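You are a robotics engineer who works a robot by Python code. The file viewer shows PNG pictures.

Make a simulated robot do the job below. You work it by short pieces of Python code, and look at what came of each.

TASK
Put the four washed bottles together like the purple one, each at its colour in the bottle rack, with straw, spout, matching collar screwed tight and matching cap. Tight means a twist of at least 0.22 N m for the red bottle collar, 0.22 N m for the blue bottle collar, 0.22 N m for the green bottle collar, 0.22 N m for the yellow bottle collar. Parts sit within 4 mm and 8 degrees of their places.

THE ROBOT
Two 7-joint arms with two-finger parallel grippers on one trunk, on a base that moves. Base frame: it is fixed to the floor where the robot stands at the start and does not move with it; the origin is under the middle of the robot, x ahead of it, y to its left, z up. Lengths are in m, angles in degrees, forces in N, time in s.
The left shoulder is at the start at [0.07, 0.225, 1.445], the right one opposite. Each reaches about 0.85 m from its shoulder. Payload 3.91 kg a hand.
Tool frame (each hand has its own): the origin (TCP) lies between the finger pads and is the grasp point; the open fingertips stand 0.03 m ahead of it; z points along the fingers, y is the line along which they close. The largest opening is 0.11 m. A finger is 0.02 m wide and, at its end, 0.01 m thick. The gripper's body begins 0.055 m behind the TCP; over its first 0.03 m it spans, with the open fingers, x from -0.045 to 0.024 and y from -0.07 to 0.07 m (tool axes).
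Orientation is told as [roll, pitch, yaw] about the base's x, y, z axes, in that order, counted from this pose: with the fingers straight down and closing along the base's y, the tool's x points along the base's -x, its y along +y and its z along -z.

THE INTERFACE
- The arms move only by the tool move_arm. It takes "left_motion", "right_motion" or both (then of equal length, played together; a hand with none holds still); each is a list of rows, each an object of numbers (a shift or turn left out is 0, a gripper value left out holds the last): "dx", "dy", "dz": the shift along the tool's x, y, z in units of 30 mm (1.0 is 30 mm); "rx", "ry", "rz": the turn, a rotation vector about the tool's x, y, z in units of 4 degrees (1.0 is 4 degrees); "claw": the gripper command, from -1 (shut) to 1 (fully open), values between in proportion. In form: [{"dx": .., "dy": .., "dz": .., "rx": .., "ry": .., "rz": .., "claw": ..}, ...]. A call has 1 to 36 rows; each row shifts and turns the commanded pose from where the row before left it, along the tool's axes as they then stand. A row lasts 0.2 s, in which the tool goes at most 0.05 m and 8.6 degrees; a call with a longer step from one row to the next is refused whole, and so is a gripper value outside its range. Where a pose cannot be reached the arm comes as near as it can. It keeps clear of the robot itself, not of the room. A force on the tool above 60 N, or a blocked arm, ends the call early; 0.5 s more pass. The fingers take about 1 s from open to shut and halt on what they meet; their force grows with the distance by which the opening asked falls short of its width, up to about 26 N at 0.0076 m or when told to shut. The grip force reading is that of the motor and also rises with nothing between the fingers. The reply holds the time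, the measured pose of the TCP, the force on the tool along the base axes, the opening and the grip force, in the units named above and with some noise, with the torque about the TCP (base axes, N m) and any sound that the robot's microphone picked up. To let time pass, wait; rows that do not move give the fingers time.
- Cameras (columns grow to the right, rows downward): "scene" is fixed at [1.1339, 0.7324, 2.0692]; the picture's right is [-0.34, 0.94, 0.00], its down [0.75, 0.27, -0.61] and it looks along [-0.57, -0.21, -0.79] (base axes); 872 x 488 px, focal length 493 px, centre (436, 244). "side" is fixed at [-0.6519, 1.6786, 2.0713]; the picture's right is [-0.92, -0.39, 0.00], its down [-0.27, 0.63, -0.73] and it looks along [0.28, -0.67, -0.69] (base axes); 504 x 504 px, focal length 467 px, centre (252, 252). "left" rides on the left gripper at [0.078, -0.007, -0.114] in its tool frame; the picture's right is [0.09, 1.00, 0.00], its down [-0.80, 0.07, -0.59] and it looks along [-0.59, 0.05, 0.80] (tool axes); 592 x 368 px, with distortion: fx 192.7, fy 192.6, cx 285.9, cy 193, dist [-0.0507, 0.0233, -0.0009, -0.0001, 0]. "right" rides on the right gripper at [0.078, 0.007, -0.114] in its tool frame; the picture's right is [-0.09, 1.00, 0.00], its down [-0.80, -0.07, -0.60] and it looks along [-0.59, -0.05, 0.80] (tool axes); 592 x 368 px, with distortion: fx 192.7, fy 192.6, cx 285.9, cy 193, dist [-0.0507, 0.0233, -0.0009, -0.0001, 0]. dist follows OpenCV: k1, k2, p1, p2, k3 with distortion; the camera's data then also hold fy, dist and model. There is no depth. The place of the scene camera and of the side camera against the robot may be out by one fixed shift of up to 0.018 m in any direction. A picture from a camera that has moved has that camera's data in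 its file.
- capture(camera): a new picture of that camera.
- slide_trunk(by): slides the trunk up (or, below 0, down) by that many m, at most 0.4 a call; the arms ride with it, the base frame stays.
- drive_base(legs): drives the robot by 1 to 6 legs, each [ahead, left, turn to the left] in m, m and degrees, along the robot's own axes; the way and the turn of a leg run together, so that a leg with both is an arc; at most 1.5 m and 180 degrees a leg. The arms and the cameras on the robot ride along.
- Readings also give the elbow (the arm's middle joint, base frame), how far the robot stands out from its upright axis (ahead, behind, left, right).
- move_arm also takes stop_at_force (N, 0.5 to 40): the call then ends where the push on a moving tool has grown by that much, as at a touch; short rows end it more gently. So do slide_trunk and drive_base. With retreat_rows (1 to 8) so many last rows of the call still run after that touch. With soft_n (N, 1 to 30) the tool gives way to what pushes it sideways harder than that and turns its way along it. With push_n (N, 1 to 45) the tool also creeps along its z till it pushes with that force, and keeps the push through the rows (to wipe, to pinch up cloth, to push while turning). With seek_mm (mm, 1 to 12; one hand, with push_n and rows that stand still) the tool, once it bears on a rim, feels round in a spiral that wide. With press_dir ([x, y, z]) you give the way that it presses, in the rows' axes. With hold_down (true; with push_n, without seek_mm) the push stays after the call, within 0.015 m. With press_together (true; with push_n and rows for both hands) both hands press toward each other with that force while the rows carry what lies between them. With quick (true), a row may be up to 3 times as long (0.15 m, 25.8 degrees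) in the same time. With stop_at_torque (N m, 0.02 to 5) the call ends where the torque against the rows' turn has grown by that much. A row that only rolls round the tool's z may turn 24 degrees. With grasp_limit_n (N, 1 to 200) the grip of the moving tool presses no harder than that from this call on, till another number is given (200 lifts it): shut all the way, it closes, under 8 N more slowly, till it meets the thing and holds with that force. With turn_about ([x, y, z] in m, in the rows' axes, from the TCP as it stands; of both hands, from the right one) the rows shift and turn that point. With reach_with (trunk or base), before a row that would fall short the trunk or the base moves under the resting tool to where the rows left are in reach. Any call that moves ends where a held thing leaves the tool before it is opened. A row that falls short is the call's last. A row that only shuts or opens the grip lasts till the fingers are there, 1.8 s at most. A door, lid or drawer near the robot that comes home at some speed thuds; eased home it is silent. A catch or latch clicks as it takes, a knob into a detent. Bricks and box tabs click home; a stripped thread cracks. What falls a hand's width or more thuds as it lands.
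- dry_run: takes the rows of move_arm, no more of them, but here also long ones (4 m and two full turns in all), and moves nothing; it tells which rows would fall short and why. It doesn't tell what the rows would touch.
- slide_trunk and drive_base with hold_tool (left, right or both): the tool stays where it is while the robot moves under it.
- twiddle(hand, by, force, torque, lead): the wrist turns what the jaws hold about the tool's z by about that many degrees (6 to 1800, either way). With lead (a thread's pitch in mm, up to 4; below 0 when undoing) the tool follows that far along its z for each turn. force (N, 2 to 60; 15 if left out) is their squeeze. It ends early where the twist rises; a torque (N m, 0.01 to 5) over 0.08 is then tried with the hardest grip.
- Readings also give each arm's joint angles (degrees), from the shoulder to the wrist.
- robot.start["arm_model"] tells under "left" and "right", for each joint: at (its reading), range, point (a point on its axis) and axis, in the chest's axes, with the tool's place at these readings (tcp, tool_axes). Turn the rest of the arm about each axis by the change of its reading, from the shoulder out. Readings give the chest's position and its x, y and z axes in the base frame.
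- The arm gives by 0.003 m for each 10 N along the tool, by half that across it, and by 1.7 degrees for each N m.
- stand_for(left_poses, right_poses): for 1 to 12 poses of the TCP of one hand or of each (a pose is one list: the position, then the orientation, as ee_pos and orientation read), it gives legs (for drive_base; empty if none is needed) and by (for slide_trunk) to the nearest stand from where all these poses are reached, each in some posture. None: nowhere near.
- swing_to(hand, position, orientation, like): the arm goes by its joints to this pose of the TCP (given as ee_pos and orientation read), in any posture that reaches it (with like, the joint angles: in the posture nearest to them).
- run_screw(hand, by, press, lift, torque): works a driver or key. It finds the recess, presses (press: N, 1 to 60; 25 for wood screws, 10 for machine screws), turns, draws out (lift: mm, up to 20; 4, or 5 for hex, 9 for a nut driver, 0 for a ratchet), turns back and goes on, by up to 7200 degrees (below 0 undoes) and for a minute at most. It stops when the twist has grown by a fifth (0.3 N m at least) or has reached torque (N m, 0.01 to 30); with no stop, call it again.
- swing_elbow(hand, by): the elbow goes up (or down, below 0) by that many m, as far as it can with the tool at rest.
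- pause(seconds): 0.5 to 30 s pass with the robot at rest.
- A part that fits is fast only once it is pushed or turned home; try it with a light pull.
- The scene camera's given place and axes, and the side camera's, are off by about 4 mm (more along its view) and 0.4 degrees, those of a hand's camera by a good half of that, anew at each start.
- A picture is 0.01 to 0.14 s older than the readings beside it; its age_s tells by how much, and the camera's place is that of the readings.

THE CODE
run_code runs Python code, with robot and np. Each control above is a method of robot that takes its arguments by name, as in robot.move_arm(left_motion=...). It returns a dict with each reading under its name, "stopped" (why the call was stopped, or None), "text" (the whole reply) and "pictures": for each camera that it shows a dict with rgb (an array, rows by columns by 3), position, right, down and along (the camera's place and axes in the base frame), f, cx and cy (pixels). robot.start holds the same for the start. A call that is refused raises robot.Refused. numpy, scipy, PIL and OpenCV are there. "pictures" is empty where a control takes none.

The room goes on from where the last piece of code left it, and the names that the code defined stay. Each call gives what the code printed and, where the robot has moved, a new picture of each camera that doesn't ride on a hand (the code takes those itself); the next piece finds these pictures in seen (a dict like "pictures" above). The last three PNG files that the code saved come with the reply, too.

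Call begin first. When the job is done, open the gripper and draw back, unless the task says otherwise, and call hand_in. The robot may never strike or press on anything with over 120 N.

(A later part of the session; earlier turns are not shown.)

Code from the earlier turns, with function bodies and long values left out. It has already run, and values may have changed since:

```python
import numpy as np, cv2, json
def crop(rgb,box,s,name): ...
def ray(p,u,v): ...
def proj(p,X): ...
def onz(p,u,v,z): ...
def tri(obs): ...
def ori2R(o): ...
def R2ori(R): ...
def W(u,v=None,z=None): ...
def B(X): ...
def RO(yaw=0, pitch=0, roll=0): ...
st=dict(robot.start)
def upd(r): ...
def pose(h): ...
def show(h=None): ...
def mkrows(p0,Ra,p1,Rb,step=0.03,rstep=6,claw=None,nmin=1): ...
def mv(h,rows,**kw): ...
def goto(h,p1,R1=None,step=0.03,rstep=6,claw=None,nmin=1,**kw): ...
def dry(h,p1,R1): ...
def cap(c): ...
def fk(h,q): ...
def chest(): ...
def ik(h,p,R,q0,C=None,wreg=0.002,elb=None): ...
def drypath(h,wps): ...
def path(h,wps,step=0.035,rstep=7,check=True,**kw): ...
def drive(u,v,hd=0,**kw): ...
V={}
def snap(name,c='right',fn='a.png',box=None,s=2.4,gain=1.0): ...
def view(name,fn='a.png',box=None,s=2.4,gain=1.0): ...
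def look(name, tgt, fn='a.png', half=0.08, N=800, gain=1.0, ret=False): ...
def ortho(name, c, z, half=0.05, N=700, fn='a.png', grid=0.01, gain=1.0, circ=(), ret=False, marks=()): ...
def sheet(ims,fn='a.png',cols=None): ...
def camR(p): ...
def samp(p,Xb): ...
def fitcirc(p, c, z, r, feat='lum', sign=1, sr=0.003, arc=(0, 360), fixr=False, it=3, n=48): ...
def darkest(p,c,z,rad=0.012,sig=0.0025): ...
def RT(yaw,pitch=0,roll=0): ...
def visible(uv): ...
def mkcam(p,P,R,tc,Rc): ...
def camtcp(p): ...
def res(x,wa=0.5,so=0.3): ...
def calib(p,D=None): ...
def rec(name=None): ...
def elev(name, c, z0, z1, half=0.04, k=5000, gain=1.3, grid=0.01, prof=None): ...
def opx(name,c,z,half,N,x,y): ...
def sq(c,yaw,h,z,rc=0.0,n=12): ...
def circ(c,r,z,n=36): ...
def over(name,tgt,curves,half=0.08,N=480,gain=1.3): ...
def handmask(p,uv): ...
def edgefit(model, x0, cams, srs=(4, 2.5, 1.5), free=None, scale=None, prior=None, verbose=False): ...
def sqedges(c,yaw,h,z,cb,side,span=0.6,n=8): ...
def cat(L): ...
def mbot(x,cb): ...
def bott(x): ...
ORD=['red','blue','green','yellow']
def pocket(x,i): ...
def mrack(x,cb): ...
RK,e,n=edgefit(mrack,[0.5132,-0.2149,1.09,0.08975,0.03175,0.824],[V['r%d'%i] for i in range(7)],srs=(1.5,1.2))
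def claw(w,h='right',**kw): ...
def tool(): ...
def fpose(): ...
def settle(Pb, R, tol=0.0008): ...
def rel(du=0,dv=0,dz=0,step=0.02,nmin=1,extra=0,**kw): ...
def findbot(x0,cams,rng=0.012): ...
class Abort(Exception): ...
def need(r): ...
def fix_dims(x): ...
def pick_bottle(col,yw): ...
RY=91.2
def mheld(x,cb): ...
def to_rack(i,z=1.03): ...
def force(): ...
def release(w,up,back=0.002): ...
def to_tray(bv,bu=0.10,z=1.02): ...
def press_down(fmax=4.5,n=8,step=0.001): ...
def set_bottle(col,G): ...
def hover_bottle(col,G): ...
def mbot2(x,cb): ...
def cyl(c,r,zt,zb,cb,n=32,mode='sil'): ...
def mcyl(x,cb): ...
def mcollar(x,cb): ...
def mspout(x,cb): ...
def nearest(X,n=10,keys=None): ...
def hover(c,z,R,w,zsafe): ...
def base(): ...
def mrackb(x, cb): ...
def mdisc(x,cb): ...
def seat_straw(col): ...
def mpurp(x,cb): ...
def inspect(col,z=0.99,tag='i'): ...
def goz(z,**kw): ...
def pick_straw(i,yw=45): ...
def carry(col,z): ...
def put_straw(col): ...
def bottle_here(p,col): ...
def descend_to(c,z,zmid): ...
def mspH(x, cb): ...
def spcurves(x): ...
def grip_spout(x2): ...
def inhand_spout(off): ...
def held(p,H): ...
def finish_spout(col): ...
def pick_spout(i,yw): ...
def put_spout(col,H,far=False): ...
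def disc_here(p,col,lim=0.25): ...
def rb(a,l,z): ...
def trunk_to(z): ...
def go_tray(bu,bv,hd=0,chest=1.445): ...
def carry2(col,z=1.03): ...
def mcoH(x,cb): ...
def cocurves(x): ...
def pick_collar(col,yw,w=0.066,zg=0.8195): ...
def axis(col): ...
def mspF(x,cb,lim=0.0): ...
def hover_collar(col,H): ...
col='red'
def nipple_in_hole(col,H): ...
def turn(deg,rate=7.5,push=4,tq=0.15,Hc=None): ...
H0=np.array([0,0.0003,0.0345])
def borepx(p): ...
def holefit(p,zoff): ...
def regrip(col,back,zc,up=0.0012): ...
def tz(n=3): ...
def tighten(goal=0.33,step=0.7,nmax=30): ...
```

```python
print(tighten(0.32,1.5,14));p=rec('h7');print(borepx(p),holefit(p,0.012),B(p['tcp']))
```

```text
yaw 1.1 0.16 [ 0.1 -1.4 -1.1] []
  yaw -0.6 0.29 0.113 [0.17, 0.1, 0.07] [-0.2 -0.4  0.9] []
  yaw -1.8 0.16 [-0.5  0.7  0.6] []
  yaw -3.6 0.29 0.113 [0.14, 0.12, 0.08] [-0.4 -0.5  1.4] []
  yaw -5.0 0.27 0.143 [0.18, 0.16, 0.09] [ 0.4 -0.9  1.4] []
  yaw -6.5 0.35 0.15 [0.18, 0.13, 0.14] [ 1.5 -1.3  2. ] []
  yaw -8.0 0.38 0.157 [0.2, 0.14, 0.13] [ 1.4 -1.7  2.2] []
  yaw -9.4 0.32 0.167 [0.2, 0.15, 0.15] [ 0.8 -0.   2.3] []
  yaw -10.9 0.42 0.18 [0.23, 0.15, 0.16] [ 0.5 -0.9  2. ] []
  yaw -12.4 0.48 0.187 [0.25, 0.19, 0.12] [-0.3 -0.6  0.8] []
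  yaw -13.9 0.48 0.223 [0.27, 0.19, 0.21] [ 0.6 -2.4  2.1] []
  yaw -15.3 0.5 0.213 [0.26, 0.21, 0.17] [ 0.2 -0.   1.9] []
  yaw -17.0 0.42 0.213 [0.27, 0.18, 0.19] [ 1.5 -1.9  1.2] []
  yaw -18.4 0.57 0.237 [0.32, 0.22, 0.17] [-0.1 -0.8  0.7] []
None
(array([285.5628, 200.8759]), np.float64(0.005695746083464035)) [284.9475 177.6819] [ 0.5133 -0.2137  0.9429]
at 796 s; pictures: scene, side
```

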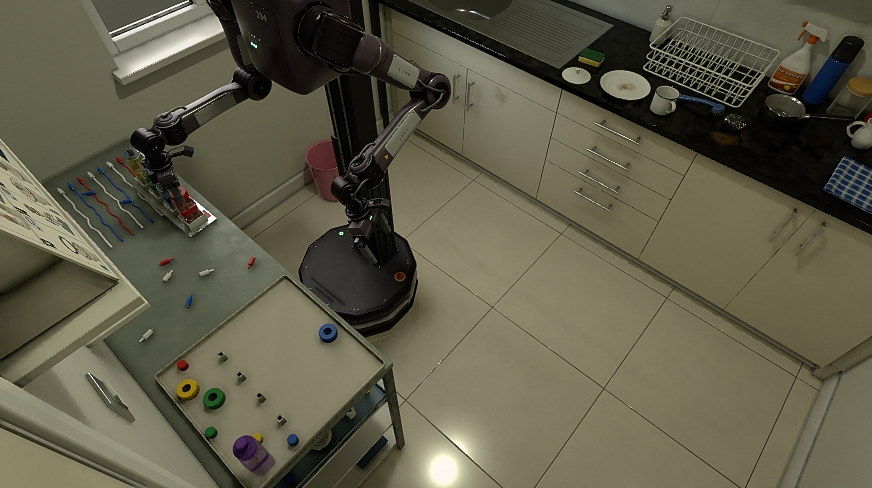

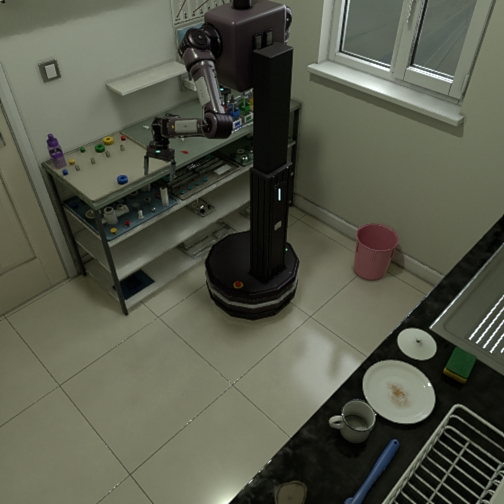

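```python
print(list(st.keys()))
CS={}
def finish_collar(col):
    mv('right',[dict(rz=-0.3/4),dict(rz=0)]);claw(0.066);need(rel(dz=0.065))
    yaw=tool()[1][2];back=(RY-yaw)%360
    if back>300:back-=360
    if abs(back)>3:
        n=int(np.ceil(abs(back)/15));need(mv('right',[dict(rz=-back/n/4)]*n+[dict(rz=0)]))
    claw(0.11);c=pocket(RK,ORD.index(col));L=inspect(col,1.02)
    def m(x,cb):
        P,T,U=cyl(x[:2],0.0108,x[2]+0.023,0,cb,32,'near')
        return cat([cyl(x[:2],0.0248,x[2]+0.023,x[2],cb,48),(P,T,U),cyl(x[3:5],0.0042,x[5],0,cb,12,'all')])
    x,e,n=edgefit(m,[*c,0.9085,*c,0.9587],L,srs=(2.5,1.5));print('COLLAR',x,x[:2]-c,'nipple above collar',round(x[5]-x[2]-0.023,4),round(e,2),n);CS[col]=x
    sheet([over(p,(*c,0.935),cocurves(x)+[circ(x[3:5],0.0042,x[5],12)],half=0.045,N=350) for p in L],'c.png');show('right')
finish_collar('red')
```

```text
['stopped', 'text', 'time_s', 'left_ee_pos', 'left_orientation', 'left_wrist_force', 'left_torque', 'left_grip_width', 'left_gripper_force', 'left_joint angles', 'left_elbow', 'right_ee_pos', 'right_orientation', 'right_wrist_force', 'right_torque', 'right_grip_width', 'right_gripper_force', 'right_joint angles', 'right_elbow', 'trunk travel left (down, up)', 'robot x, y, heading', 'stands out', 'chest position', 'chest axes', 'pictures', 'arm_model', 'left hand out of reach, approached as far as the arm can', "left joints allow a turn about the tool's z of", "right joints allow a turn about the tool's z of", 'right hand out of reach, approached as far as the arm can', 'left_mean force', 'right_mean force', 'stopped in row 2 (right hand)', 'stopped in row 5 (right hand)', 'stopped in row 11 (right hand)', 'stopped in row 10 (right hand)', 'stopped in row 19 (right hand)', 'stopped in row 18 (right hand)', 'stopped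 in row 21 (right hand)', 'stopped in row 20 (right hand)', 'stopped in row 6 (right hand)', 'stopped in row 3 (right hand)']
Traceback (most recent call last):
  File "code82", line 16, in <module>
    finish_collar('red')
    ~~~~~~~~~~~~~^^^^^^^
  File "code82", line 10, in finish_collar
    claw(0.11);c=pocket(RK,ORD.index(col));L=inspect(col,1.02)
                                             ~~~~~~~^^^^^^^^^^
  File "code52", line 6, in inspect
    path('right',[(W(c[0]+du,c[1]+dv,z),RO(RY))]);L.append(rec(tag+str(j)))
    ~~~~^^^^^^^^^^^^^^^^^^^^^^^^^^^^^^^^^^^^^^^^^
  File "code10", line 9, in path
    if 'every row' not in t: raise Exception(t)
                             ^^^^^^^^^^^^^^^^^^
Exception: right hand would fall short: row 1, 2, 3, 4, 5, 6, 7, 8, 9, 10, 11, 12, 13, 14 (row 1: the arm would meet the robot's body; short by 0.004 m and 7.0 degrees; another posture of the arm reaches the last pose; with reach_with the robot looks for a place from which the rows are in reach)
at 801 s; pictures: scene, side
```

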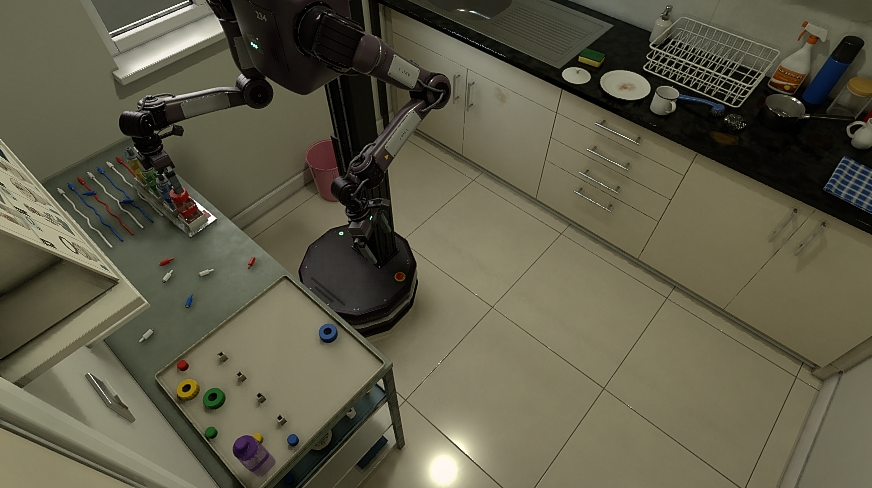

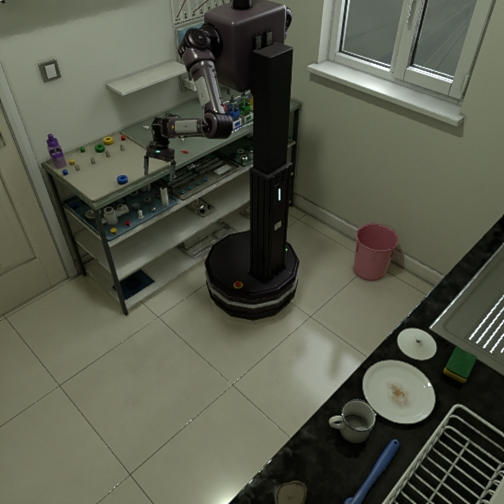

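```python
show('right')
_upd=upd
def upd(r):
    for k,v in r.items():
        if k!='pictures':
            if k not in st and not k.startswith('stopped in'): print('NEW KEY',k,v)
            elif any(s in k.lower() for s in('sound','heard','micro','out of reach')): print('NOTE',k,v)
            st[k]=v
    return r
claw(0.066);P,o=tool();c=axis('red')
path('right',[(W(*c,0.975),None)]);show('right')
def finish_collar(col,released=False):
    if not released:
        mv('right',[dict(rz=-0.3/4),dict(rz=0)]);claw(0.066);need(rel(dz=0.028))
    yaw=tool()[1][2];back=(RY-yaw)%360
    if back>290:back-=360
    if abs(back)>3:
        n=int(np.ceil(abs(back)/15));need(mv('right',[dict(rz=-back/n/4)]*n+[dict(rz=0)]))
    need(rel(dz=0.04))
    claw(0.11);c=pocket(RK,ORD.index(col));L=inspect(col,1.02)
    def m(x,cb):
        P,T,U=cyl(x[:2],0.0108,x[2]+0.023,0,cb,32,'near')
        return cat([cyl(x[:2],0.0248,x[2]+0.023,x[2],cb,48),(P,T,U),cyl(x[3:5],0.0042,x[5],0,cb,12,'all')])
    x,e,n=edgefit(m,[*c,0.9085,*c,0.9587],L,srs=(2.5,1.5));print('COLLAR',x,x[:2]-c,'nipple above collar',round(x[5]-x[2]-0.023,4),round(e,2),n);CS[col]=x
    sheet([over(p,(*c,0.935),cocurves(x)+[circ(x[3:5],0.0042,x[5],12)],half=0.045,N=350) for p in L],'c.png');show('right')
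finish_collar('red',True)
```

```text
right B [ 0.5116 -0.2127  1.0091] ori [-0.3  0.  -4.6] F [0.0, -0.4, 0.0] T [0.0, 0.03, -0.01] w 0.1098 gf 0.0 q [3.6, -9.9, 15.9, 99.7, -46.7, -104.9, 35.6]
  t 800.5 base [0.068  0.0049] 0.8 chest z 1.4424 stopped None
right B [ 0.5136 -0.2127  0.9749] ori [-0.2 -0.1 -4.6] F [0.6, 0.2, 0.7] T [0.02, 0.0, 0.03] w 0.0656 gf 0.0 q [2.5, -5.6, 13.0, 95.0, -46.1, -98.5, 38.4]
  t 802.6 base [0.068  0.0049] 0.8 chest z 1.4424 stopped None
NOTE right hand out of reach, approached as far as the arm can row 2 (row 2: the arm would meet the robot's body; short by 0.0 m and 13.0 degrees)
NOTE right hand out of reach, approached as far as the arm can row 1 (row 1: the arm would meet the robot's body; short by 0.02 m and 0.0 degrees)
Traceback (most recent call last):
  File "code83", line 27, in <module>
    finish_collar('red',True)
    ~~~~~~~~~~~~~^^^^^^^^^^^^
  File "code83", line 21, in finish_collar
    claw(0.11);c=pocket(RK,ORD.index(col));L=inspect(col,1.02)
                                             ~~~~~~~^^^^^^^^^^
  File "code52", line 6, in inspect
    path('right',[(W(c[0]+du,c[1]+dv,z),RO(RY))]);L.append(rec(tag+str(j)))
    ~~~~^^^^^^^^^^^^^^^^^^^^^^^^^^^^^^^^^^^^^^^^^
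  File "code10", line 9, in path
    if 'every row' not in t: raise Exception(t)
                             ^^^^^^^^^^^^^^^^^^
Exception: right hand would fall short: row 1, 2, 3, 4, 5, 6, 7, 8, 9, 10, 11, 12 (row 1: the arm would meet the robot's body; short by 0.005 m and 7.0 degrees; another posture of the arm reaches the last pose; with reach_with the robot looks for a place from which the rows are in reach)
at 805 s; pictures: scene, side
```

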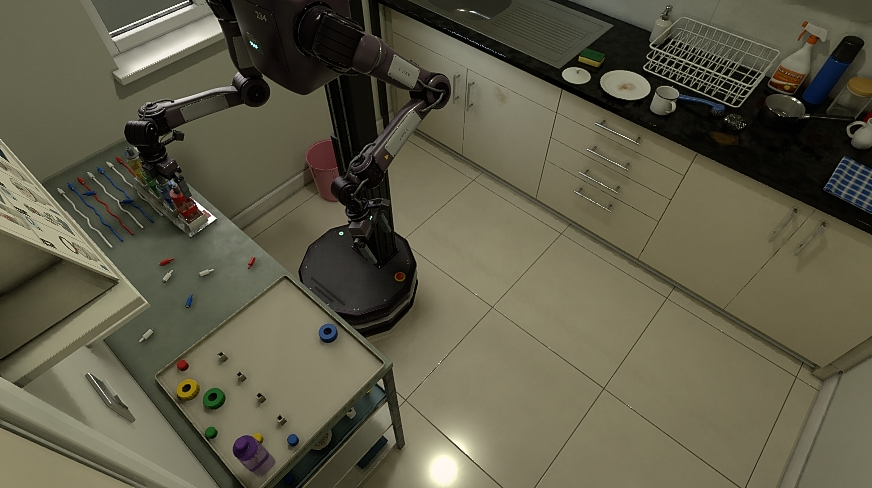

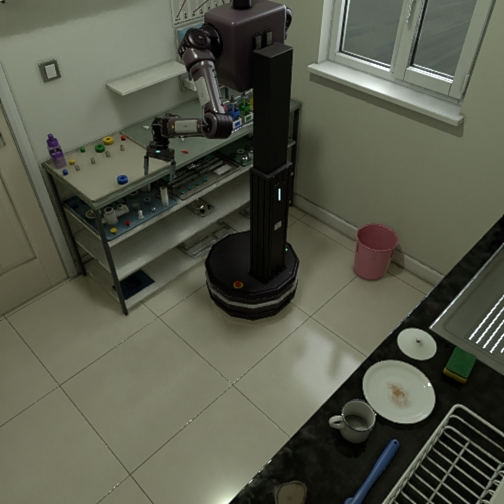

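```python
show('right')
def mv(h,rows,**kw):
    r=upd(robot.move_arm(**{h+'_motion':rows},**kw))
    if r['stopped']: print('STOP:',r['stopped'][:75])
    if any('out of reach' in k for k in r): raise Abort('reach')
    return r
claw(0.066);c=axis('red');p=settle((*c,0.975),pose('right')[1]);need(rel(dz=-0.025,stop_at_force=3));show('right')
def finish_collar(col,released=False):
    if not released:
        mv('right',[dict(rz=-0.3/4),dict(rz=0)]);claw(0.066);need(rel(dz=0.003))
    yaw=tool()[1][2];back=(RY-yaw)%360
    if back>290:back-=360
    if abs(back)>3:
        n=int(np.ceil(abs(back)/15));need(mv('right',[dict(rz=-back/n/4)]*n+[dict(rz=0)]))
    need(rel(dz=0.065))
    claw(0.11);c=pocket(RK,ORD.index(col));L=inspect(col,1.02)
    def m(x,cb):
        P,T,U=cyl(x[:2],0.0108,x[2]+0.023,0,cb,32,'near')
        return cat([cyl(x[:2],0.0248,x[2]+0.023,x[2],cb,48),(P,T,U),cyl(x[3:5],0.0042,x[5],0,cb,12,'all')])
    x,e,n=edgefit(m,[*c,0.9085,*c,0.9587],L,srs=(2.5,1.5));print('COLLAR',x,x[:2]-c,'nipple above collar',round(x[5]-x[2]-0.023,4),round(e,2),n);CS[col]=x
    sheet([over(p,(*c,0.935),cocurves(x)+[circ(x[3:5],0.0042,x[5],12)],half=0.045,N=350) for p in L],'c.png');show('right')
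finish_collar('red',True)
```

```text
right B [ 0.513  -0.2142  0.9766] ori [ 0.  -0.3  9.4] F [0.7, 0.0, 0.9] T [0.02, 0.0, 0.01] w 0.11 gf 0.0 q [3.5, -6.5, 15.1, 94.2, -51.6, -99.0, 28.0]
  t 804.9 base [0.068  0.0049] 0.8 chest z 1.4424 stopped None
right B [ 0.5108 -0.2138  0.9493] ori [-0.1 -0.1  9.4] F [-0.3, -0.6, 0.0] T [0.02, 0.01, -0.01] w 0.0657 gf 0.1 q [2.3, -2.4, 11.5, 90.7, -50.4, -93.7, 30.3]
  t 808.1 base [0.068  0.0049] 0.8 chest z 1.4424 stopped None
COLLAR [ 0.5122 -0.2148  0.9102  0.5122 -0.2145  0.9588] [-0.0005 -0.0003] nipple above collar 0.0256 0.2 142
right B [ 0.5114 -0.2636  1.0188] ori [-0.2 -0.2 91.2] F [0.8, -0.2, 0.8] T [0.0, 0.0, 0.01] w 0.11 gf 0.0 q [0.9, -4.2, 14.1, 103.7, -17.0, -103.8, -87.9]
  t 815.3 base [0.068  0.0049] 0.8 chest z 1.4429 stopped None
at 815 s; pictures: scene, side, c.png
```

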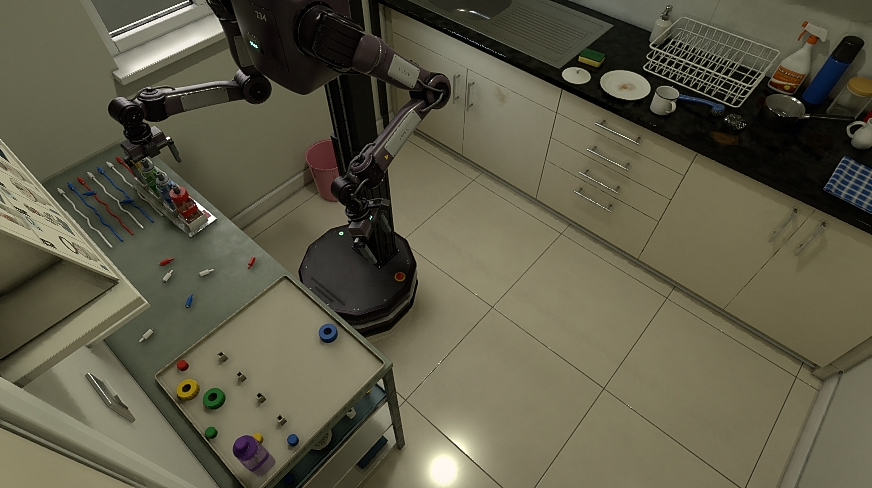

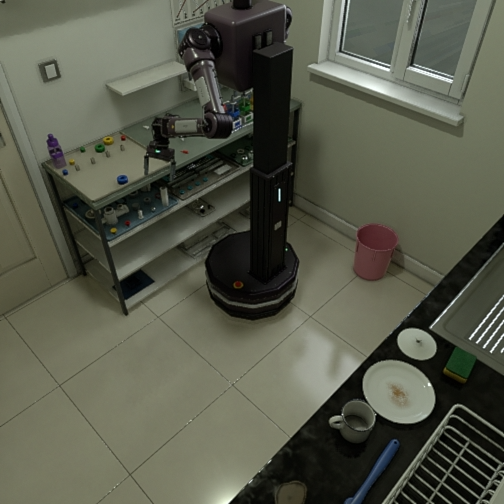

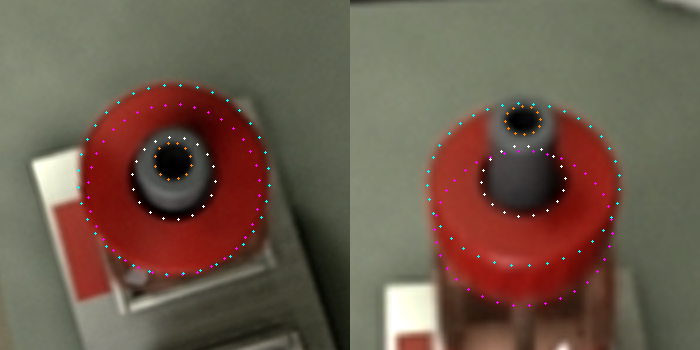

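```python
go_tray(0.06,0.66,0)
H=pick_collar('blue',155);print(H);show('right')
```

```text
right B [0.4805 0.424  1.0298] ori [ 0.1  0.2 90.1] F [-0.3, 0.3, 0.5] T [-0.01, -0.02, -0.01] w 0.11 gf 0.1 q [-3.2, -4.7, 6.3, 109.1, -16.5, -106.1, -81.0]
  t 820.7 base [0.0617 0.6525] 0.0 chest z 1.4422 stopped None
check [ 0.0002 -0.0007] 0.22 46
at [0.4955 0.4367 0.818 ]
w 0.0489 [0.5, -0.3, -0.6]
[-0.459  -0.7777 34.6551] 0.21 78
[-0.4175  0.3648 34.6591] 0.25 75
[-0.5892  0.3661 34.6587] 0.29 75
[-0.0005  0.0004  0.0347]
right B [0.4939 0.4368 0.8685] ori [  0.2  -0.2 154.9] F [-0.3, -0.5, 0.4] T [0.04, -0.01, -0.02] w 0.0489 gf 26.0 q [2.6, 7.8, -3.0, 77.3, -37.8, -77.0, -115.5]
  t 832.0 base [0.0617 0.6526] 0.1 chest z 1.4437 stopped None
at 832 s; pictures: scene, side, b.png
```

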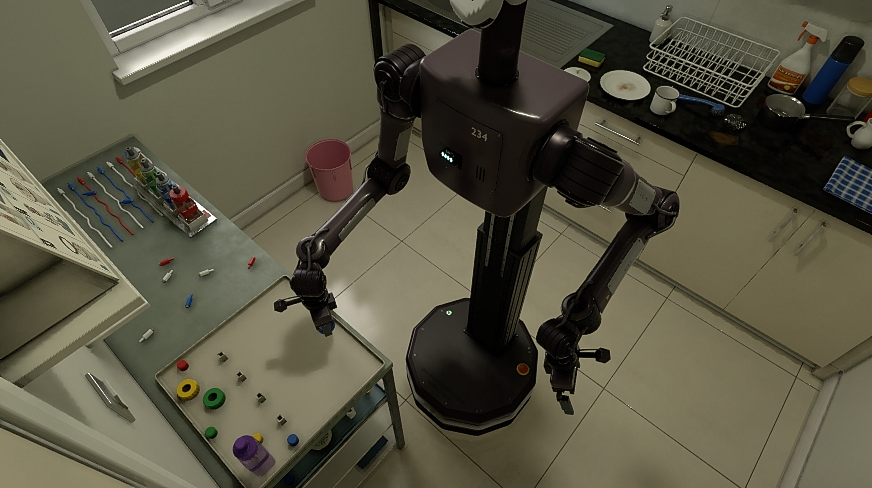

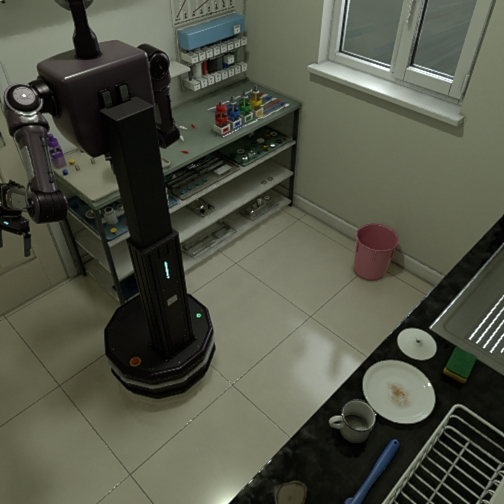

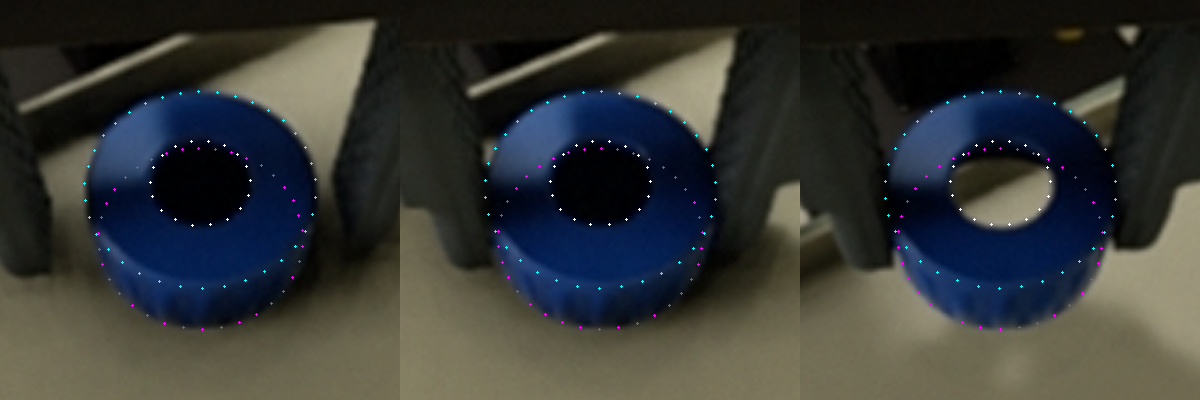

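```python
def set_collar(col,H):
    c,h,xs=hover_collar(col,H)
    if np.linalg.norm(xs-c)>0.003:raise Abort('spout moved')
    d=c-h[:2];need(rel(du=d[0],dv=d[1],dz=0.936-h[2],step=0.01,stop_at_force=2))
    h,xc,cb,xr=nipple_in_hole(col,H)
    d=0.5*(cb+xr)-0.5*(h[:2]+xc[:2]);print(' corr',d)
    if np.linalg.norm(d)>0.003:raise Abort('centre')
    rel(du=d[0],dv=d[1]);rel(dz=-0.026,step=0.001,stop_at_force=3);p=rec('h2');h=held(p,H);print('rests',h)
    if not 0.9125<h[2]<0.919:raise Abort('collar height')
    return h[2]
def tighten2(goal=0.34):
    prev=0
    for k in range(30):
        r=mv('right',[dict(rz=1.5/4),dict(rz=0)]);t=st['right_torque'][2];print('  yaw %.1f T %.2f'%(tool()[1][2],t),end=';')
        if (t>=goal and prev>=goal-0.03) or t>=0.45:print();return t
        prev=t
    raise Abort('not tight')
def screw(col,H,zc):
    tot=0;Hc=H;z0=tool()[0][2]
    for stroke in range(4):
        zs=tool()[0][2]
        for k in range(7):
            y0=tool()[1][2];r=turn(40,rate=5,tq=0.12,Hc=Hc);tot+=(y0-tool()[1][2]+10)%360-10
            if r['stopped'] or st['right_torque'][2]>0.16:
                print('twist rose at',round(tot));return tot
        p=rec('h3');zc=B(p['tcp'])[2]-Hc[2];print('stroke done',round(tot),'collar bottom',round(zc,4))
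        regrip(col,280,zc);Hc=H0
    raise Abort('no end')
col='blue';zc=set_collar(col,H);tot=screw(col,H,zc)
```

```text
off target by 0.0034 0.8
spout [-0.0019  0.0013] 0.34 33 held [-0.0002 -0.0001]
collar now [-0.0002  0.0001  0.    ] 0.3
 rack [ 0.0002 -0.0001] 0.37 145
right B [ 0.5153 -0.3046  1.0441] ori [ -0.3  -0.3 149.9] F [-0.9, 0.3, 0.0] T [0.02, -0.02, 0.02] w 0.0489 gf 25.7 q [7.6, -10.0, 14.6, 101.0, -35.5, -109.4, -129.7]
  t 844.6 base [ 0.054  -0.0741] -0.3 chest z 1.4424 stopped None
 rack [-0.0004 -0.0005] 0.33 186
 held [ 0.5151 -0.3048  0.9368] collarfit-held [-0.0002  0.0001] bore-held [-0.0014 -0.0002] 0.0044 0.01 rack-held [-0.0009 -0.0002]
 corr [-0.001  -0.0003]
STOP: stopped in row 19 (right hand): the force on the tool changed by as much as
rests [ 0.5134 -0.3039  0.9197]
Traceback (most recent call last):
  File "code86", line 30, in <module>
    col='blue';zc=set_collar(col,H);tot=screw(col,H,zc)
                  ~~~~~~~~~~^^^^^^^
  File "code86", line 10, in set_collar
    if not 0.9125<h[2]<0.919:raise Abort('collar height')
                             ^^^^^^^^^^^^^^^^^^^^^^^^^^^^
Abort: collar height
at 854 s; pictures: scene, side, a.png
```

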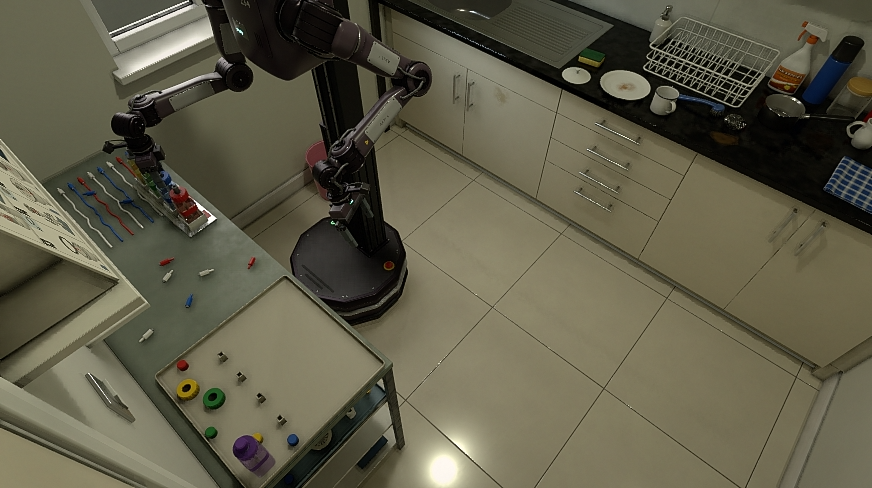

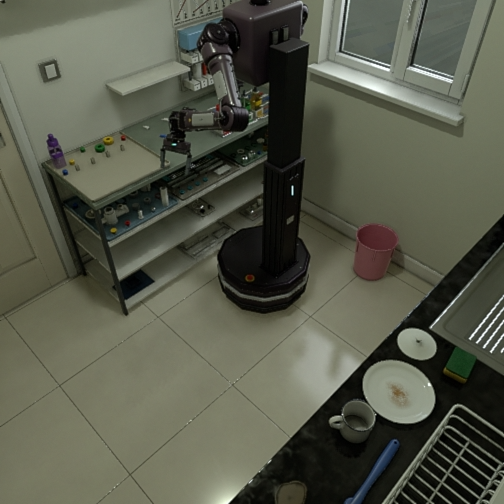

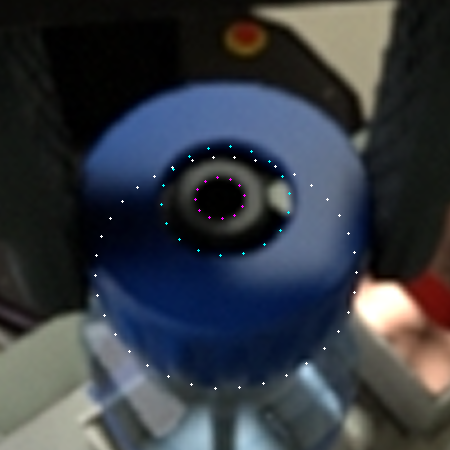

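```python
p=V['h2'];print(borepx(p))
h,xc,cb,xr=nipple_in_hole(col,H)
for k in range(4):
    rel(dz=-0.001);f,t=force();print(tool()[0],f,t)
    if f[2]>4:break
h,xc,cb,xr=nipple_in_hole(col,H)
```

```text
(array([285.1935, 189.9582]), np.float64(0.004504839862369267))
 rack [-0.0004 -0.0002] 0.24 185
 held [ 0.5134 -0.3039  0.9197] collarfit-held [0.     0.0002] bore-held [ 0.0008 -0.0007] 0.0045 0.0 rack-held [ 0.0009 -0.0007]
[ 0.5145 -0.3034  0.955 ] [0.0197 0.2227 0.5   ] [-0.0056 -0.013   0.    ]
[ 0.5156 -0.3037  0.9525] [-0.6344 -0.5723 -0.7   ] [-0.0113 -0.0259 -0.01  ]
[ 0.515  -0.3046  0.9515] [ 0.4595 -0.8938  0.4   ] [-0.0037  0.0093 -0.02  ]
[ 0.5137 -0.304   0.9502] [-1.0714  1.0827  1.8   ] [-0.0333  0.0299  0.    ]
 rack [ 0.0005 -0.    ] 0.25 189
 held [ 0.514  -0.3041  0.9153] collarfit-held [0.     0.0002] bore-held [0.0003 0.0004] 0.0046 0.08 rack-held [ 0.0011 -0.0004]
at 858 s; pictures: scene, side, a.png
```

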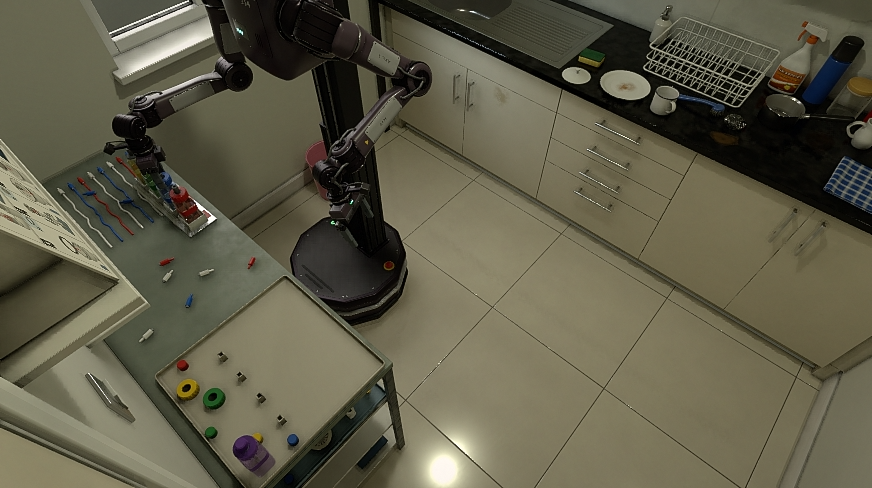

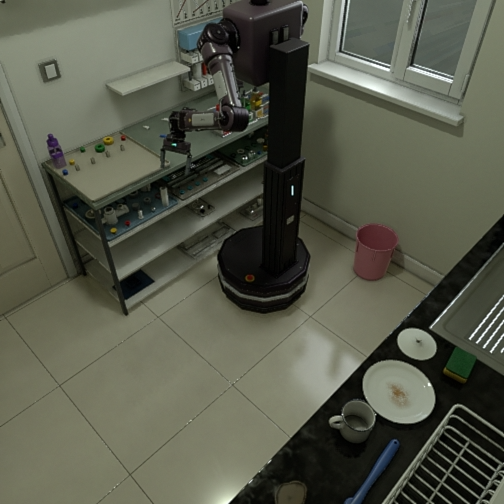

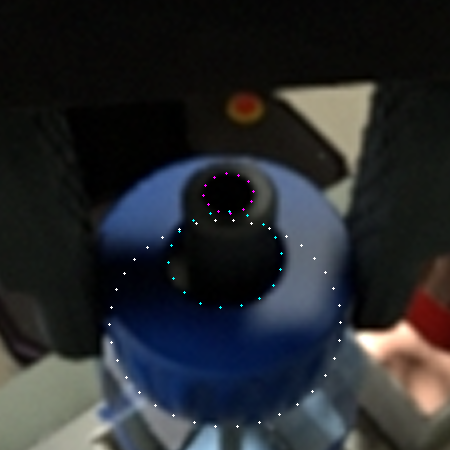

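```python
tot=screw(col,H,0.915)
```

```text
yaw 110.1 [ 0.5134 -0.3047  0.9498] F [0.3 0.4 3.7] T [-0.046  0.143  0.04 ] q7 -97.5 w 0.0489 []
 yaw 70.1 [ 0.5142 -0.3052  0.9503] F [-0.6 -0.8  3.6] T [ 0.022 -0.002  0.02 ] q7 -71.3 w 0.0489 []
 yaw 29.9 [ 0.5136 -0.3049  0.95  ] F [ 0.6 -0.7  4.6] T [-0.032 -0.002  0.03 ] q7 -45.1 w 0.0489 []
 yaw -9.9 [ 0.5144 -0.3031  0.9499] F [ 0.8 -0.4  2.7] T [-0.09  -0.208  0.05 ] q7 -19.6 w 0.0489 []
 yaw -50.4 [ 0.5146 -0.3028  0.9496] F [ 0.9 -0.7  3. ] T [-0.216 -0.16   0.02 ] q7 5.6 w 0.0489 []
 yaw -90.1 [ 0.5141 -0.3052  0.9482] F [0.8 0.2 4.3] T [-0.024 -0.02   0.01 ] q7 28.8 w 0.0489 []
 yaw -130.1 [ 0.5146 -0.3056  0.9479] F [-0.5 -0.6  3.3] T [-0.253 -0.067  0.   ] q7 54.2 w 0.0489 []
stroke done 280 collar bottom 0.9132
 collar [-0.001  -0.0006] 0.28 tcp [-0.0004 -0.0005  0.9485] 150.1
 regripped [ 0.5145 -0.3047  0.9482] [  0.2  -0.1 149.8] 0.0491 [-1.5 -1.   1.3] [7.3, -0.3, 10.1, 84.2, -52.7, -92.3, -107.5]
 yaw 109.7 [ 0.5146 -0.3036  0.9479] F [-0.4 -0.1  3.6] T [0.037 0.015 0.06 ] q7 -82.8 w 0.0491 []
 yaw 69.9 [ 0.5149 -0.3035  0.9476] F [-0.3 -0.1  3.6] T [ 0.022 -0.002  0.05 ] q7 -57.6 w 0.0491 []
 yaw 29.8 [ 0.5158 -0.3023  0.9477] F [ 0.6 -1.   3.9] T [-0.067  0.006  0.05 ] q7 -31.7 w 0.0491 []
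 yaw -10.0 [ 0.5159 -0.3023  0.9475] F [-1.2 -1.3  4.1] T [-0.016  0.069  0.05 ] q7 -6.3 w 0.0491 []
 yaw -50.0 [ 0.5155 -0.3022  0.9472] F [-0.3 -2.6  4.9] T [-0.022  0.002  0.04 ] q7 18.8 w 0.0491 []
 yaw -90.4 [ 0.5157 -0.3016  0.9463] F [ 0.4 -1.5  5.1] T [ 0.029 -0.074  0.03 ] q7 42.7 w 0.0491 []
 yaw -130.1 [ 0.5156 -0.3022  0.9459] F [0.4 0.6 2. ] T [-0.021 -0.083  0.   ] q7 64.2 w 0.0491 []
stroke done 560 collar bottom 0.9115
 collar [0.0001 0.0001] 0.48 tcp [-0.0008  0.0012  0.946 ] 150.09999999999997
 regripped [ 0.5152 -0.3035  0.947 ] [  0.3   0.  149.9] 0.049 [-0.1 -1.1  1.2] [8.4, -0.1, 10.9, 82.8, -57.9, -92.3, -103.1]
 yaw 109.9 [ 0.5155 -0.3038  0.9467] F [-0.9 -0.9  3.8] T [0.026 0.043 0.03 ] q7 -78.6 w 0.049 []
 yaw 70.0 [ 0.5155 -0.3039  0.9463] F [-1.2 -0.   4.2] T [0.041 0.059 0.02 ] q7 -54.1 w 0.049 []
 yaw 29.9 [ 0.5151 -0.3036  0.9469] F [-1.1 -0.2  3.9] T [0.058 0.152 0.06 ] q7 -28.3 w 0.049 []
 yaw -10.1 [ 0.5153 -0.3039  0.9466] F [-1.9 -0.6  4.6] T [0.069 0.07  0.1  ] q7 -3.1 w 0.049 []
STOP: stopped in row 3 (right hand): the torque grew by the amount asked; the com
 yaw -17.8 [ 0.5151 -0.3034  0.9463] F [ 1.1 -0.7  1.3] T [-0.013 -0.048  0.   ] q7 1.8 w 0.049 []
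twist rose at 728
at 915 s; pictures: scene, side
```

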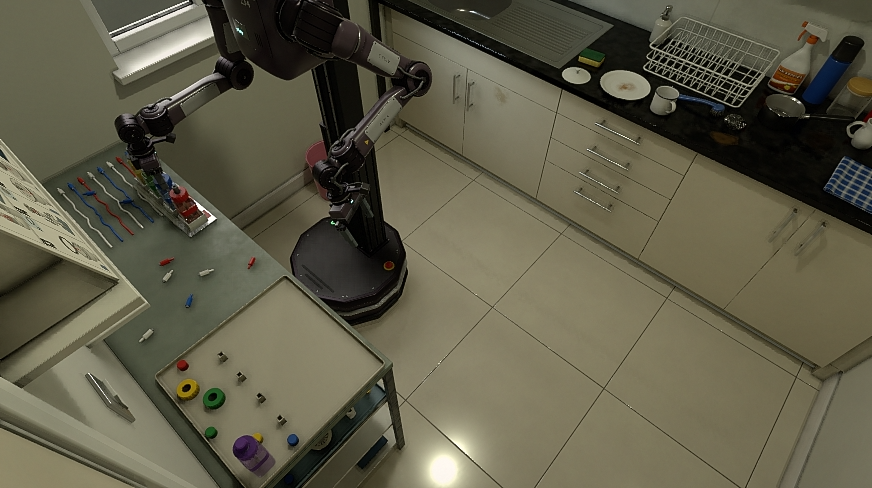

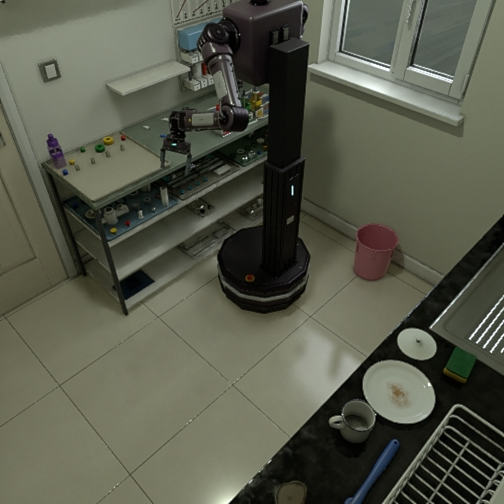

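```python
def tighten2(goal=0.38):
    prev=0
    for k in range(30):
        r=mv('right',[dict(rz=1.5/4),dict(rz=0)]);t=st['right_torque'][2];print('  yaw %.1f T %.2f'%(tool()[1][2],t),end=';')
        if (t>=goal and prev>=goal-0.04) or t>=0.48:print();return t
        prev=t
    raise Abort('not tight')
TQ={'red':0.57};TQ[col]=tighten2();finish_collar(col)
```

```text
yaw -19.4 T 0.03;  yaw -20.4 T 0.18;  yaw -21.7 T 0.14;  yaw -23.4 T 0.22;  yaw -24.5 T 0.21;  yaw -26.2 T 0.23;  yaw -27.8 T 0.22;  yaw -29.1 T 0.32;  yaw -30.9 T 0.21;  yaw -32.2 T 0.38;  yaw -33.4 T 0.42;
off target by 0.0033 0.1
COLLAR [ 0.514  -0.3058  0.9121  0.5136 -0.3056  0.9602] [-0.0007 -0.0013] nipple above collar 0.0251 0.32 138
right B [ 0.5139 -0.3512  1.02  ] ori [ 0.   0.1 91.3] F [0.7, 0.1, -0.1] T [0.0, 0.03, 0.03] w 0.1097 gf 0.1 q [7.3, -6.5, 19.6, 97.5, -35.5, -104.9, -76.0]
  t 931.2 base [ 0.054  -0.0741] -0.3 chest z 1.444 stopped None
at 931 s; pictures: scene, side, c.png
```

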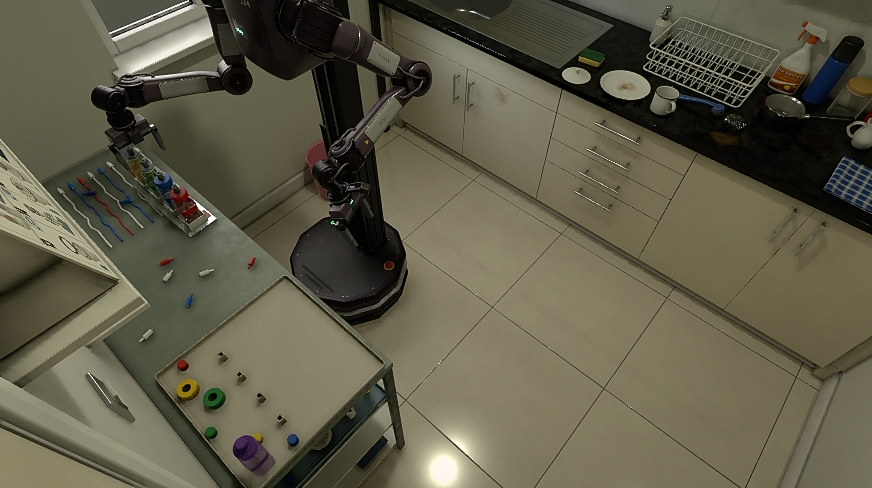

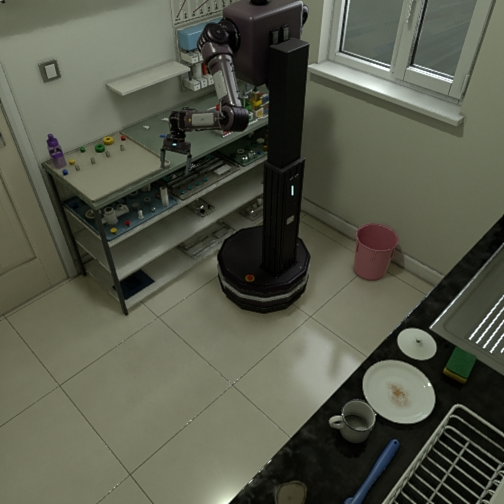

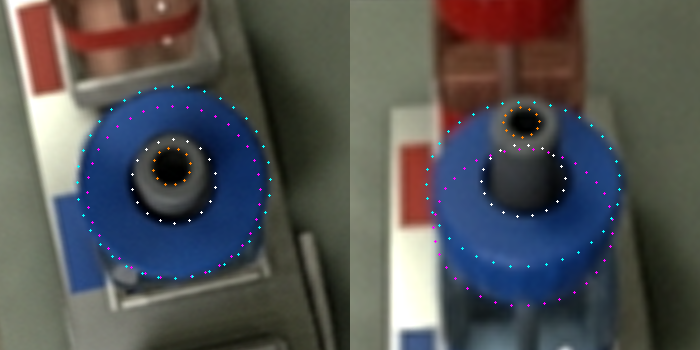

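```python
go_tray(0.135,0.49,45,1.36)
path('right',[(W(0.68,0.42,0.94),RO(100)),(W(0.74,0.37,0.91),RO(85))])
H=pick_collar('green',85);print(H);show('right')
```

```text
right B [0.5914 0.6293 0.9485] ori [  0.    0.2 136.7] F [0.1, 0.1, 0.3] T [0.04, -0.02, 0.0] w 0.1097 gf 0.0 q [-1.7, -10.0, 12.8, 108.5, -33.6, -107.2, -72.6]
  t 941.9 base [0.1371 0.4911] 45.0 chest z 1.3617 stopped None
off target by 0.0038 0.4
check [-0.0005  0.0007] 0.18 48
at [0.8129 0.3593 0.8203]
w 0.0491 [0.1, -0.8, -0.4]
[ 0.1195 -1.9998 36.1034] 0.19 78
[-0.109   0.2434 36.1042] 0.19 76
[-0.1384  0.2063 36.1035] 0.2 73
[-0.0001  0.0002  0.0361]
right B [0.8122 0.3602 0.8699] ori [ 0.2  0.  85.3] F [-0.1, 0.2, 0.6] T [0.02, 0.01, 0.01] w 0.0491 gf 26.2 q [11.7, 13.5, 48.8, 72.2, -15.3, -90.1, -75.1]
  t 955.6 base [0.1371 0.4911] 45.0 chest z 1.3622 stopped None
at 956 s; pictures: scene, side, b.png
```

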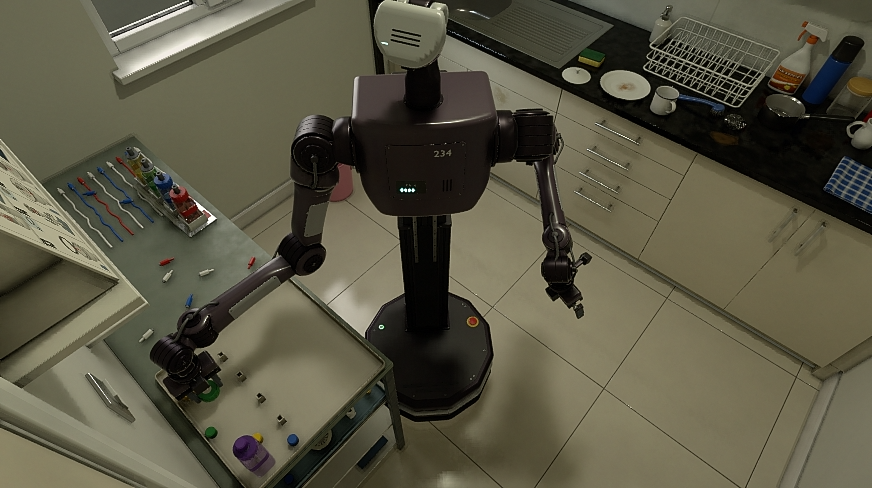

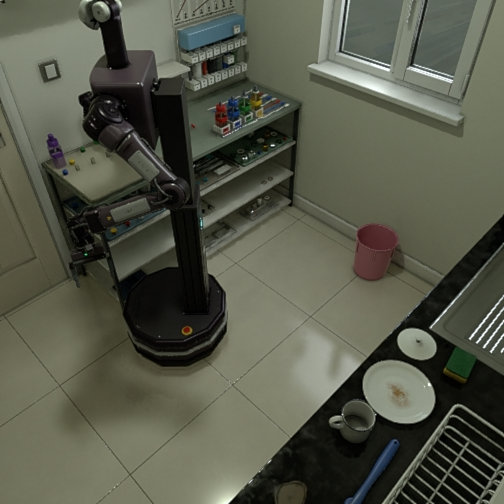

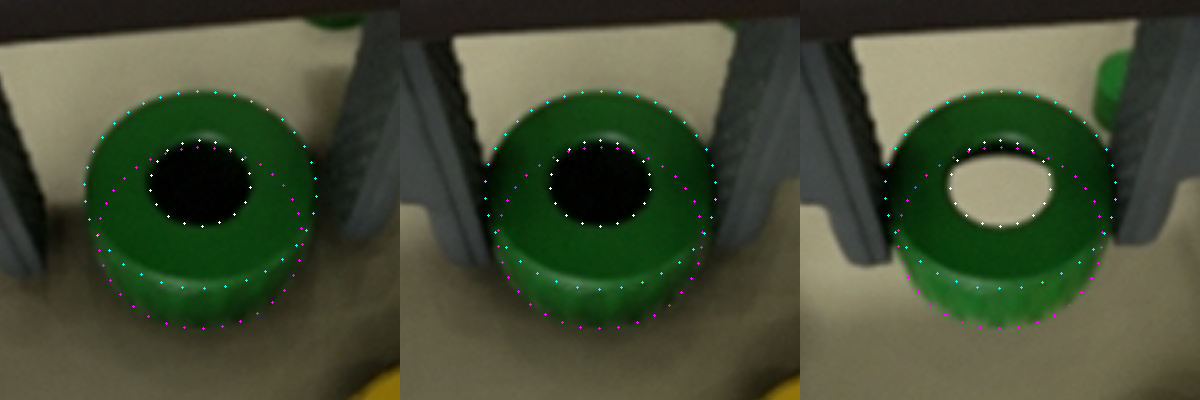

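```python
def set_collar(col,H):
    c,h,xs=hover_collar(col,H)
    if np.linalg.norm(xs-c)>0.0035:raise Abort('spout moved')
    d=c-h[:2];need(rel(du=d[0],dv=d[1],dz=0.936-h[2],step=0.01,stop_at_force=2))
    h,xc,cb,xr=nipple_in_hole(col,H)
    d=0.5*(cb+xr)-0.5*(h[:2]+xc[:2]);print(' corr',d)
    if np.linalg.norm(d)>0.003:raise Abort('centre')
    rel(du=d[0]*0.7,dv=d[1]*0.7);rel(dz=-0.026,step=0.001,stop_at_force=3);p=rec('h2');h=held(p,H);print('rests',h)
    if h[2]>0.917:
        press_down(3,7);p=rec('h2');h=held(p,H);print('rests',h)
    if not 0.9125<h[2]<0.9175:raise Abort('collar height')
    return h[2]
path('right',[(W(0.80,0.36,0.90),None),(W(0.68,0.41,0.93),RO(90))])
col='green';zc=set_collar(col,H);tot=screw(col,H,zc)
```

```text
spout [-0.0013  0.0016] 0.3 32 held [0.0014 0.0004]
collar now [-0.0005  0.0001  0.    ] 0.31
 rack [0.0004 0.0004] 0.35 176
right B [ 0.5186 -0.3934  1.0445] ori [  0.5   0.1 149.8] F [0.4, 0.8, 0.3] T [0.01, -0.02, -0.04] w 0.0491 gf 26.1 q [5.7, -9.5, 13.3, 102.8, -34.5, -109.6, -129.8]
  t 973.2 base [ 0.0662 -0.1631] -0.2 chest z 1.4445 stopped None
 rack [ 0.0005 -0.0002] 0.31 182
 held [ 0.5161 -0.394   0.9357] collarfit-held [-0.0006  0.0001] bore-held [ 0.0011 -0.0001] 0.0043 0.01 rack-held [ 0.0009 -0.0005]
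 corr [ 0.0013 -0.0003]
STOP: stopped in row 23 (right hand): the force on the tool changed by as much as
rests [ 0.5177 -0.3949  0.9149]
 yaw 109.9 [ 0.5187 -0.3946  0.9504] F [-1.1  0.3  4.3] T [-0.098  0.166  0.04 ] q7 -97.5 w 0.0491 []
 yaw 70.0 [ 0.5177 -0.3937  0.9511] F [-1.9 -0.3  4. ] T [0.005 0.152 0.05 ] q7 -71.1 w 0.0491 []
 yaw 30.1 [ 0.5169 -0.3936  0.9503] F [-1.7 -0.7  3.3] T [0.12  0.133 0.05 ] q7 -44.7 w 0.0491 []
 yaw -10.0 [ 0.5174 -0.3939  0.95  ] F [-1.1  0.5  4. ] T [0.03  0.033 0.04 ] q7 -18.9 w 0.0491 []
 yaw -49.9 [ 0.5177 -0.3933  0.9504] F [-2.   1.   3.7] T [ 0.032  0.056 -0.01 ] q7 6.3 w 0.0491 []
 yaw -89.9 [ 0.5175 -0.3932  0.95  ] F [-1.6  0.7  3.7] T [-0.003  0.063  0.02 ] q7 30.3 w 0.0491 []
 yaw -129.8 [ 0.5175 -0.3935  0.9492] F [-1.3 -1.7  2.9] T [0.012 0.08  0.   ] q7 57.3 w 0.0491 []
stroke done 280 collar bottom 0.9129
 collar [-0.     -0.0006] 0.42 tcp [ 0.0015 -0.0001  0.9487] 150.1
 regripped [ 0.5167 -0.3934  0.9481] [ -0.3   0.  150.1] 0.0486 [ 0.6 -0.6  0.1] [5.8, -1.0, 11.7, 86.0, -55.4, -92.3, -106.7]
 yaw 110.0 [ 0.5165 -0.3954  0.9463] F [-0.6 -1.2  3.7] T [-0.031  0.052  0.01 ] q7 -81.6 w 0.0486 []
 yaw 70.0 [ 0.5164 -0.3955  0.9459] F [-0.2 -1.5  3.8] T [-0.17   0.105  0.01 ] q7 -56.2 w 0.0486 []
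 yaw 29.9 [ 0.5168 -0.3941  0.9476] F [-0.2 -0.6  3. ] T [-0.183  0.111  0.05 ] q7 -30.6 w 0.0486 []
 yaw -10.1 [ 0.5169 -0.394   0.9473] F [-2.1 -1.5  3.4] T [-0.127  0.24   0.03 ] q7 -4.9 w 0.0486 []
 yaw -50.1 [ 0.5177 -0.3941  0.9457] F [-2.2 -0.2  4.6] T [-0.155  0.229  0.04 ] q7 20.2 w 0.0486 []
 yaw -90.0 [ 0.5176 -0.3942  0.9454] F [-1.5 -0.2  3.4] T [-0.146  0.179  0.04 ] q7 43.9 w 0.0486 []
 yaw -129.9 [ 0.5174 -0.3943  0.9452] F [-1.6  0.1  4.7] T [-0.055  0.193  0.   ] q7 65.9 w 0.0486 []
stroke done 560 collar bottom 0.9104
 collar [-0.0003 -0.0006] 0.44 tcp [ 0.0002 -0.0004  0.9457] 149.99999999999997
 regripped [ 0.5165 -0.3935  0.9454] [ -0.3  -0.1 150.2] 0.0477 [0.1 0.4 0.6] [7.5, -0.3, 12.4, 83.6, -64.2, -91.8, -98.6]
 yaw 110.1 [ 0.517  -0.3932  0.9447] F [-0.1 -1.9  5. ] T [-0.178 -0.038  0.03 ] q7 -74.5 w 0.0477 []
 yaw 69.9 [ 0.5164 -0.3941  0.9445] F [ 0.  -1.4  2.5] T [-0.151 -0.135  0.   ] q7 -49.5 w 0.0477 []
 yaw 30.3 [ 0.5168 -0.3941  0.9442] F [ 0.1 -0.8  4.4] T [-0.164 -0.075  0.06 ] q7 -24.6 w 0.0477 []
STOP: stopped in row 9 (right hand): the torque grew by the amount asked; the com
 yaw -9.1 [ 0.5175 -0.3944  0.943 ] F [-0.5 -0.5  2. ] T [-0.032 -0.002  0.04 ] q7 0.6 w 0.0477 []
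twist rose at 719
at 1039 s; pictures: scene, side, a.png
```

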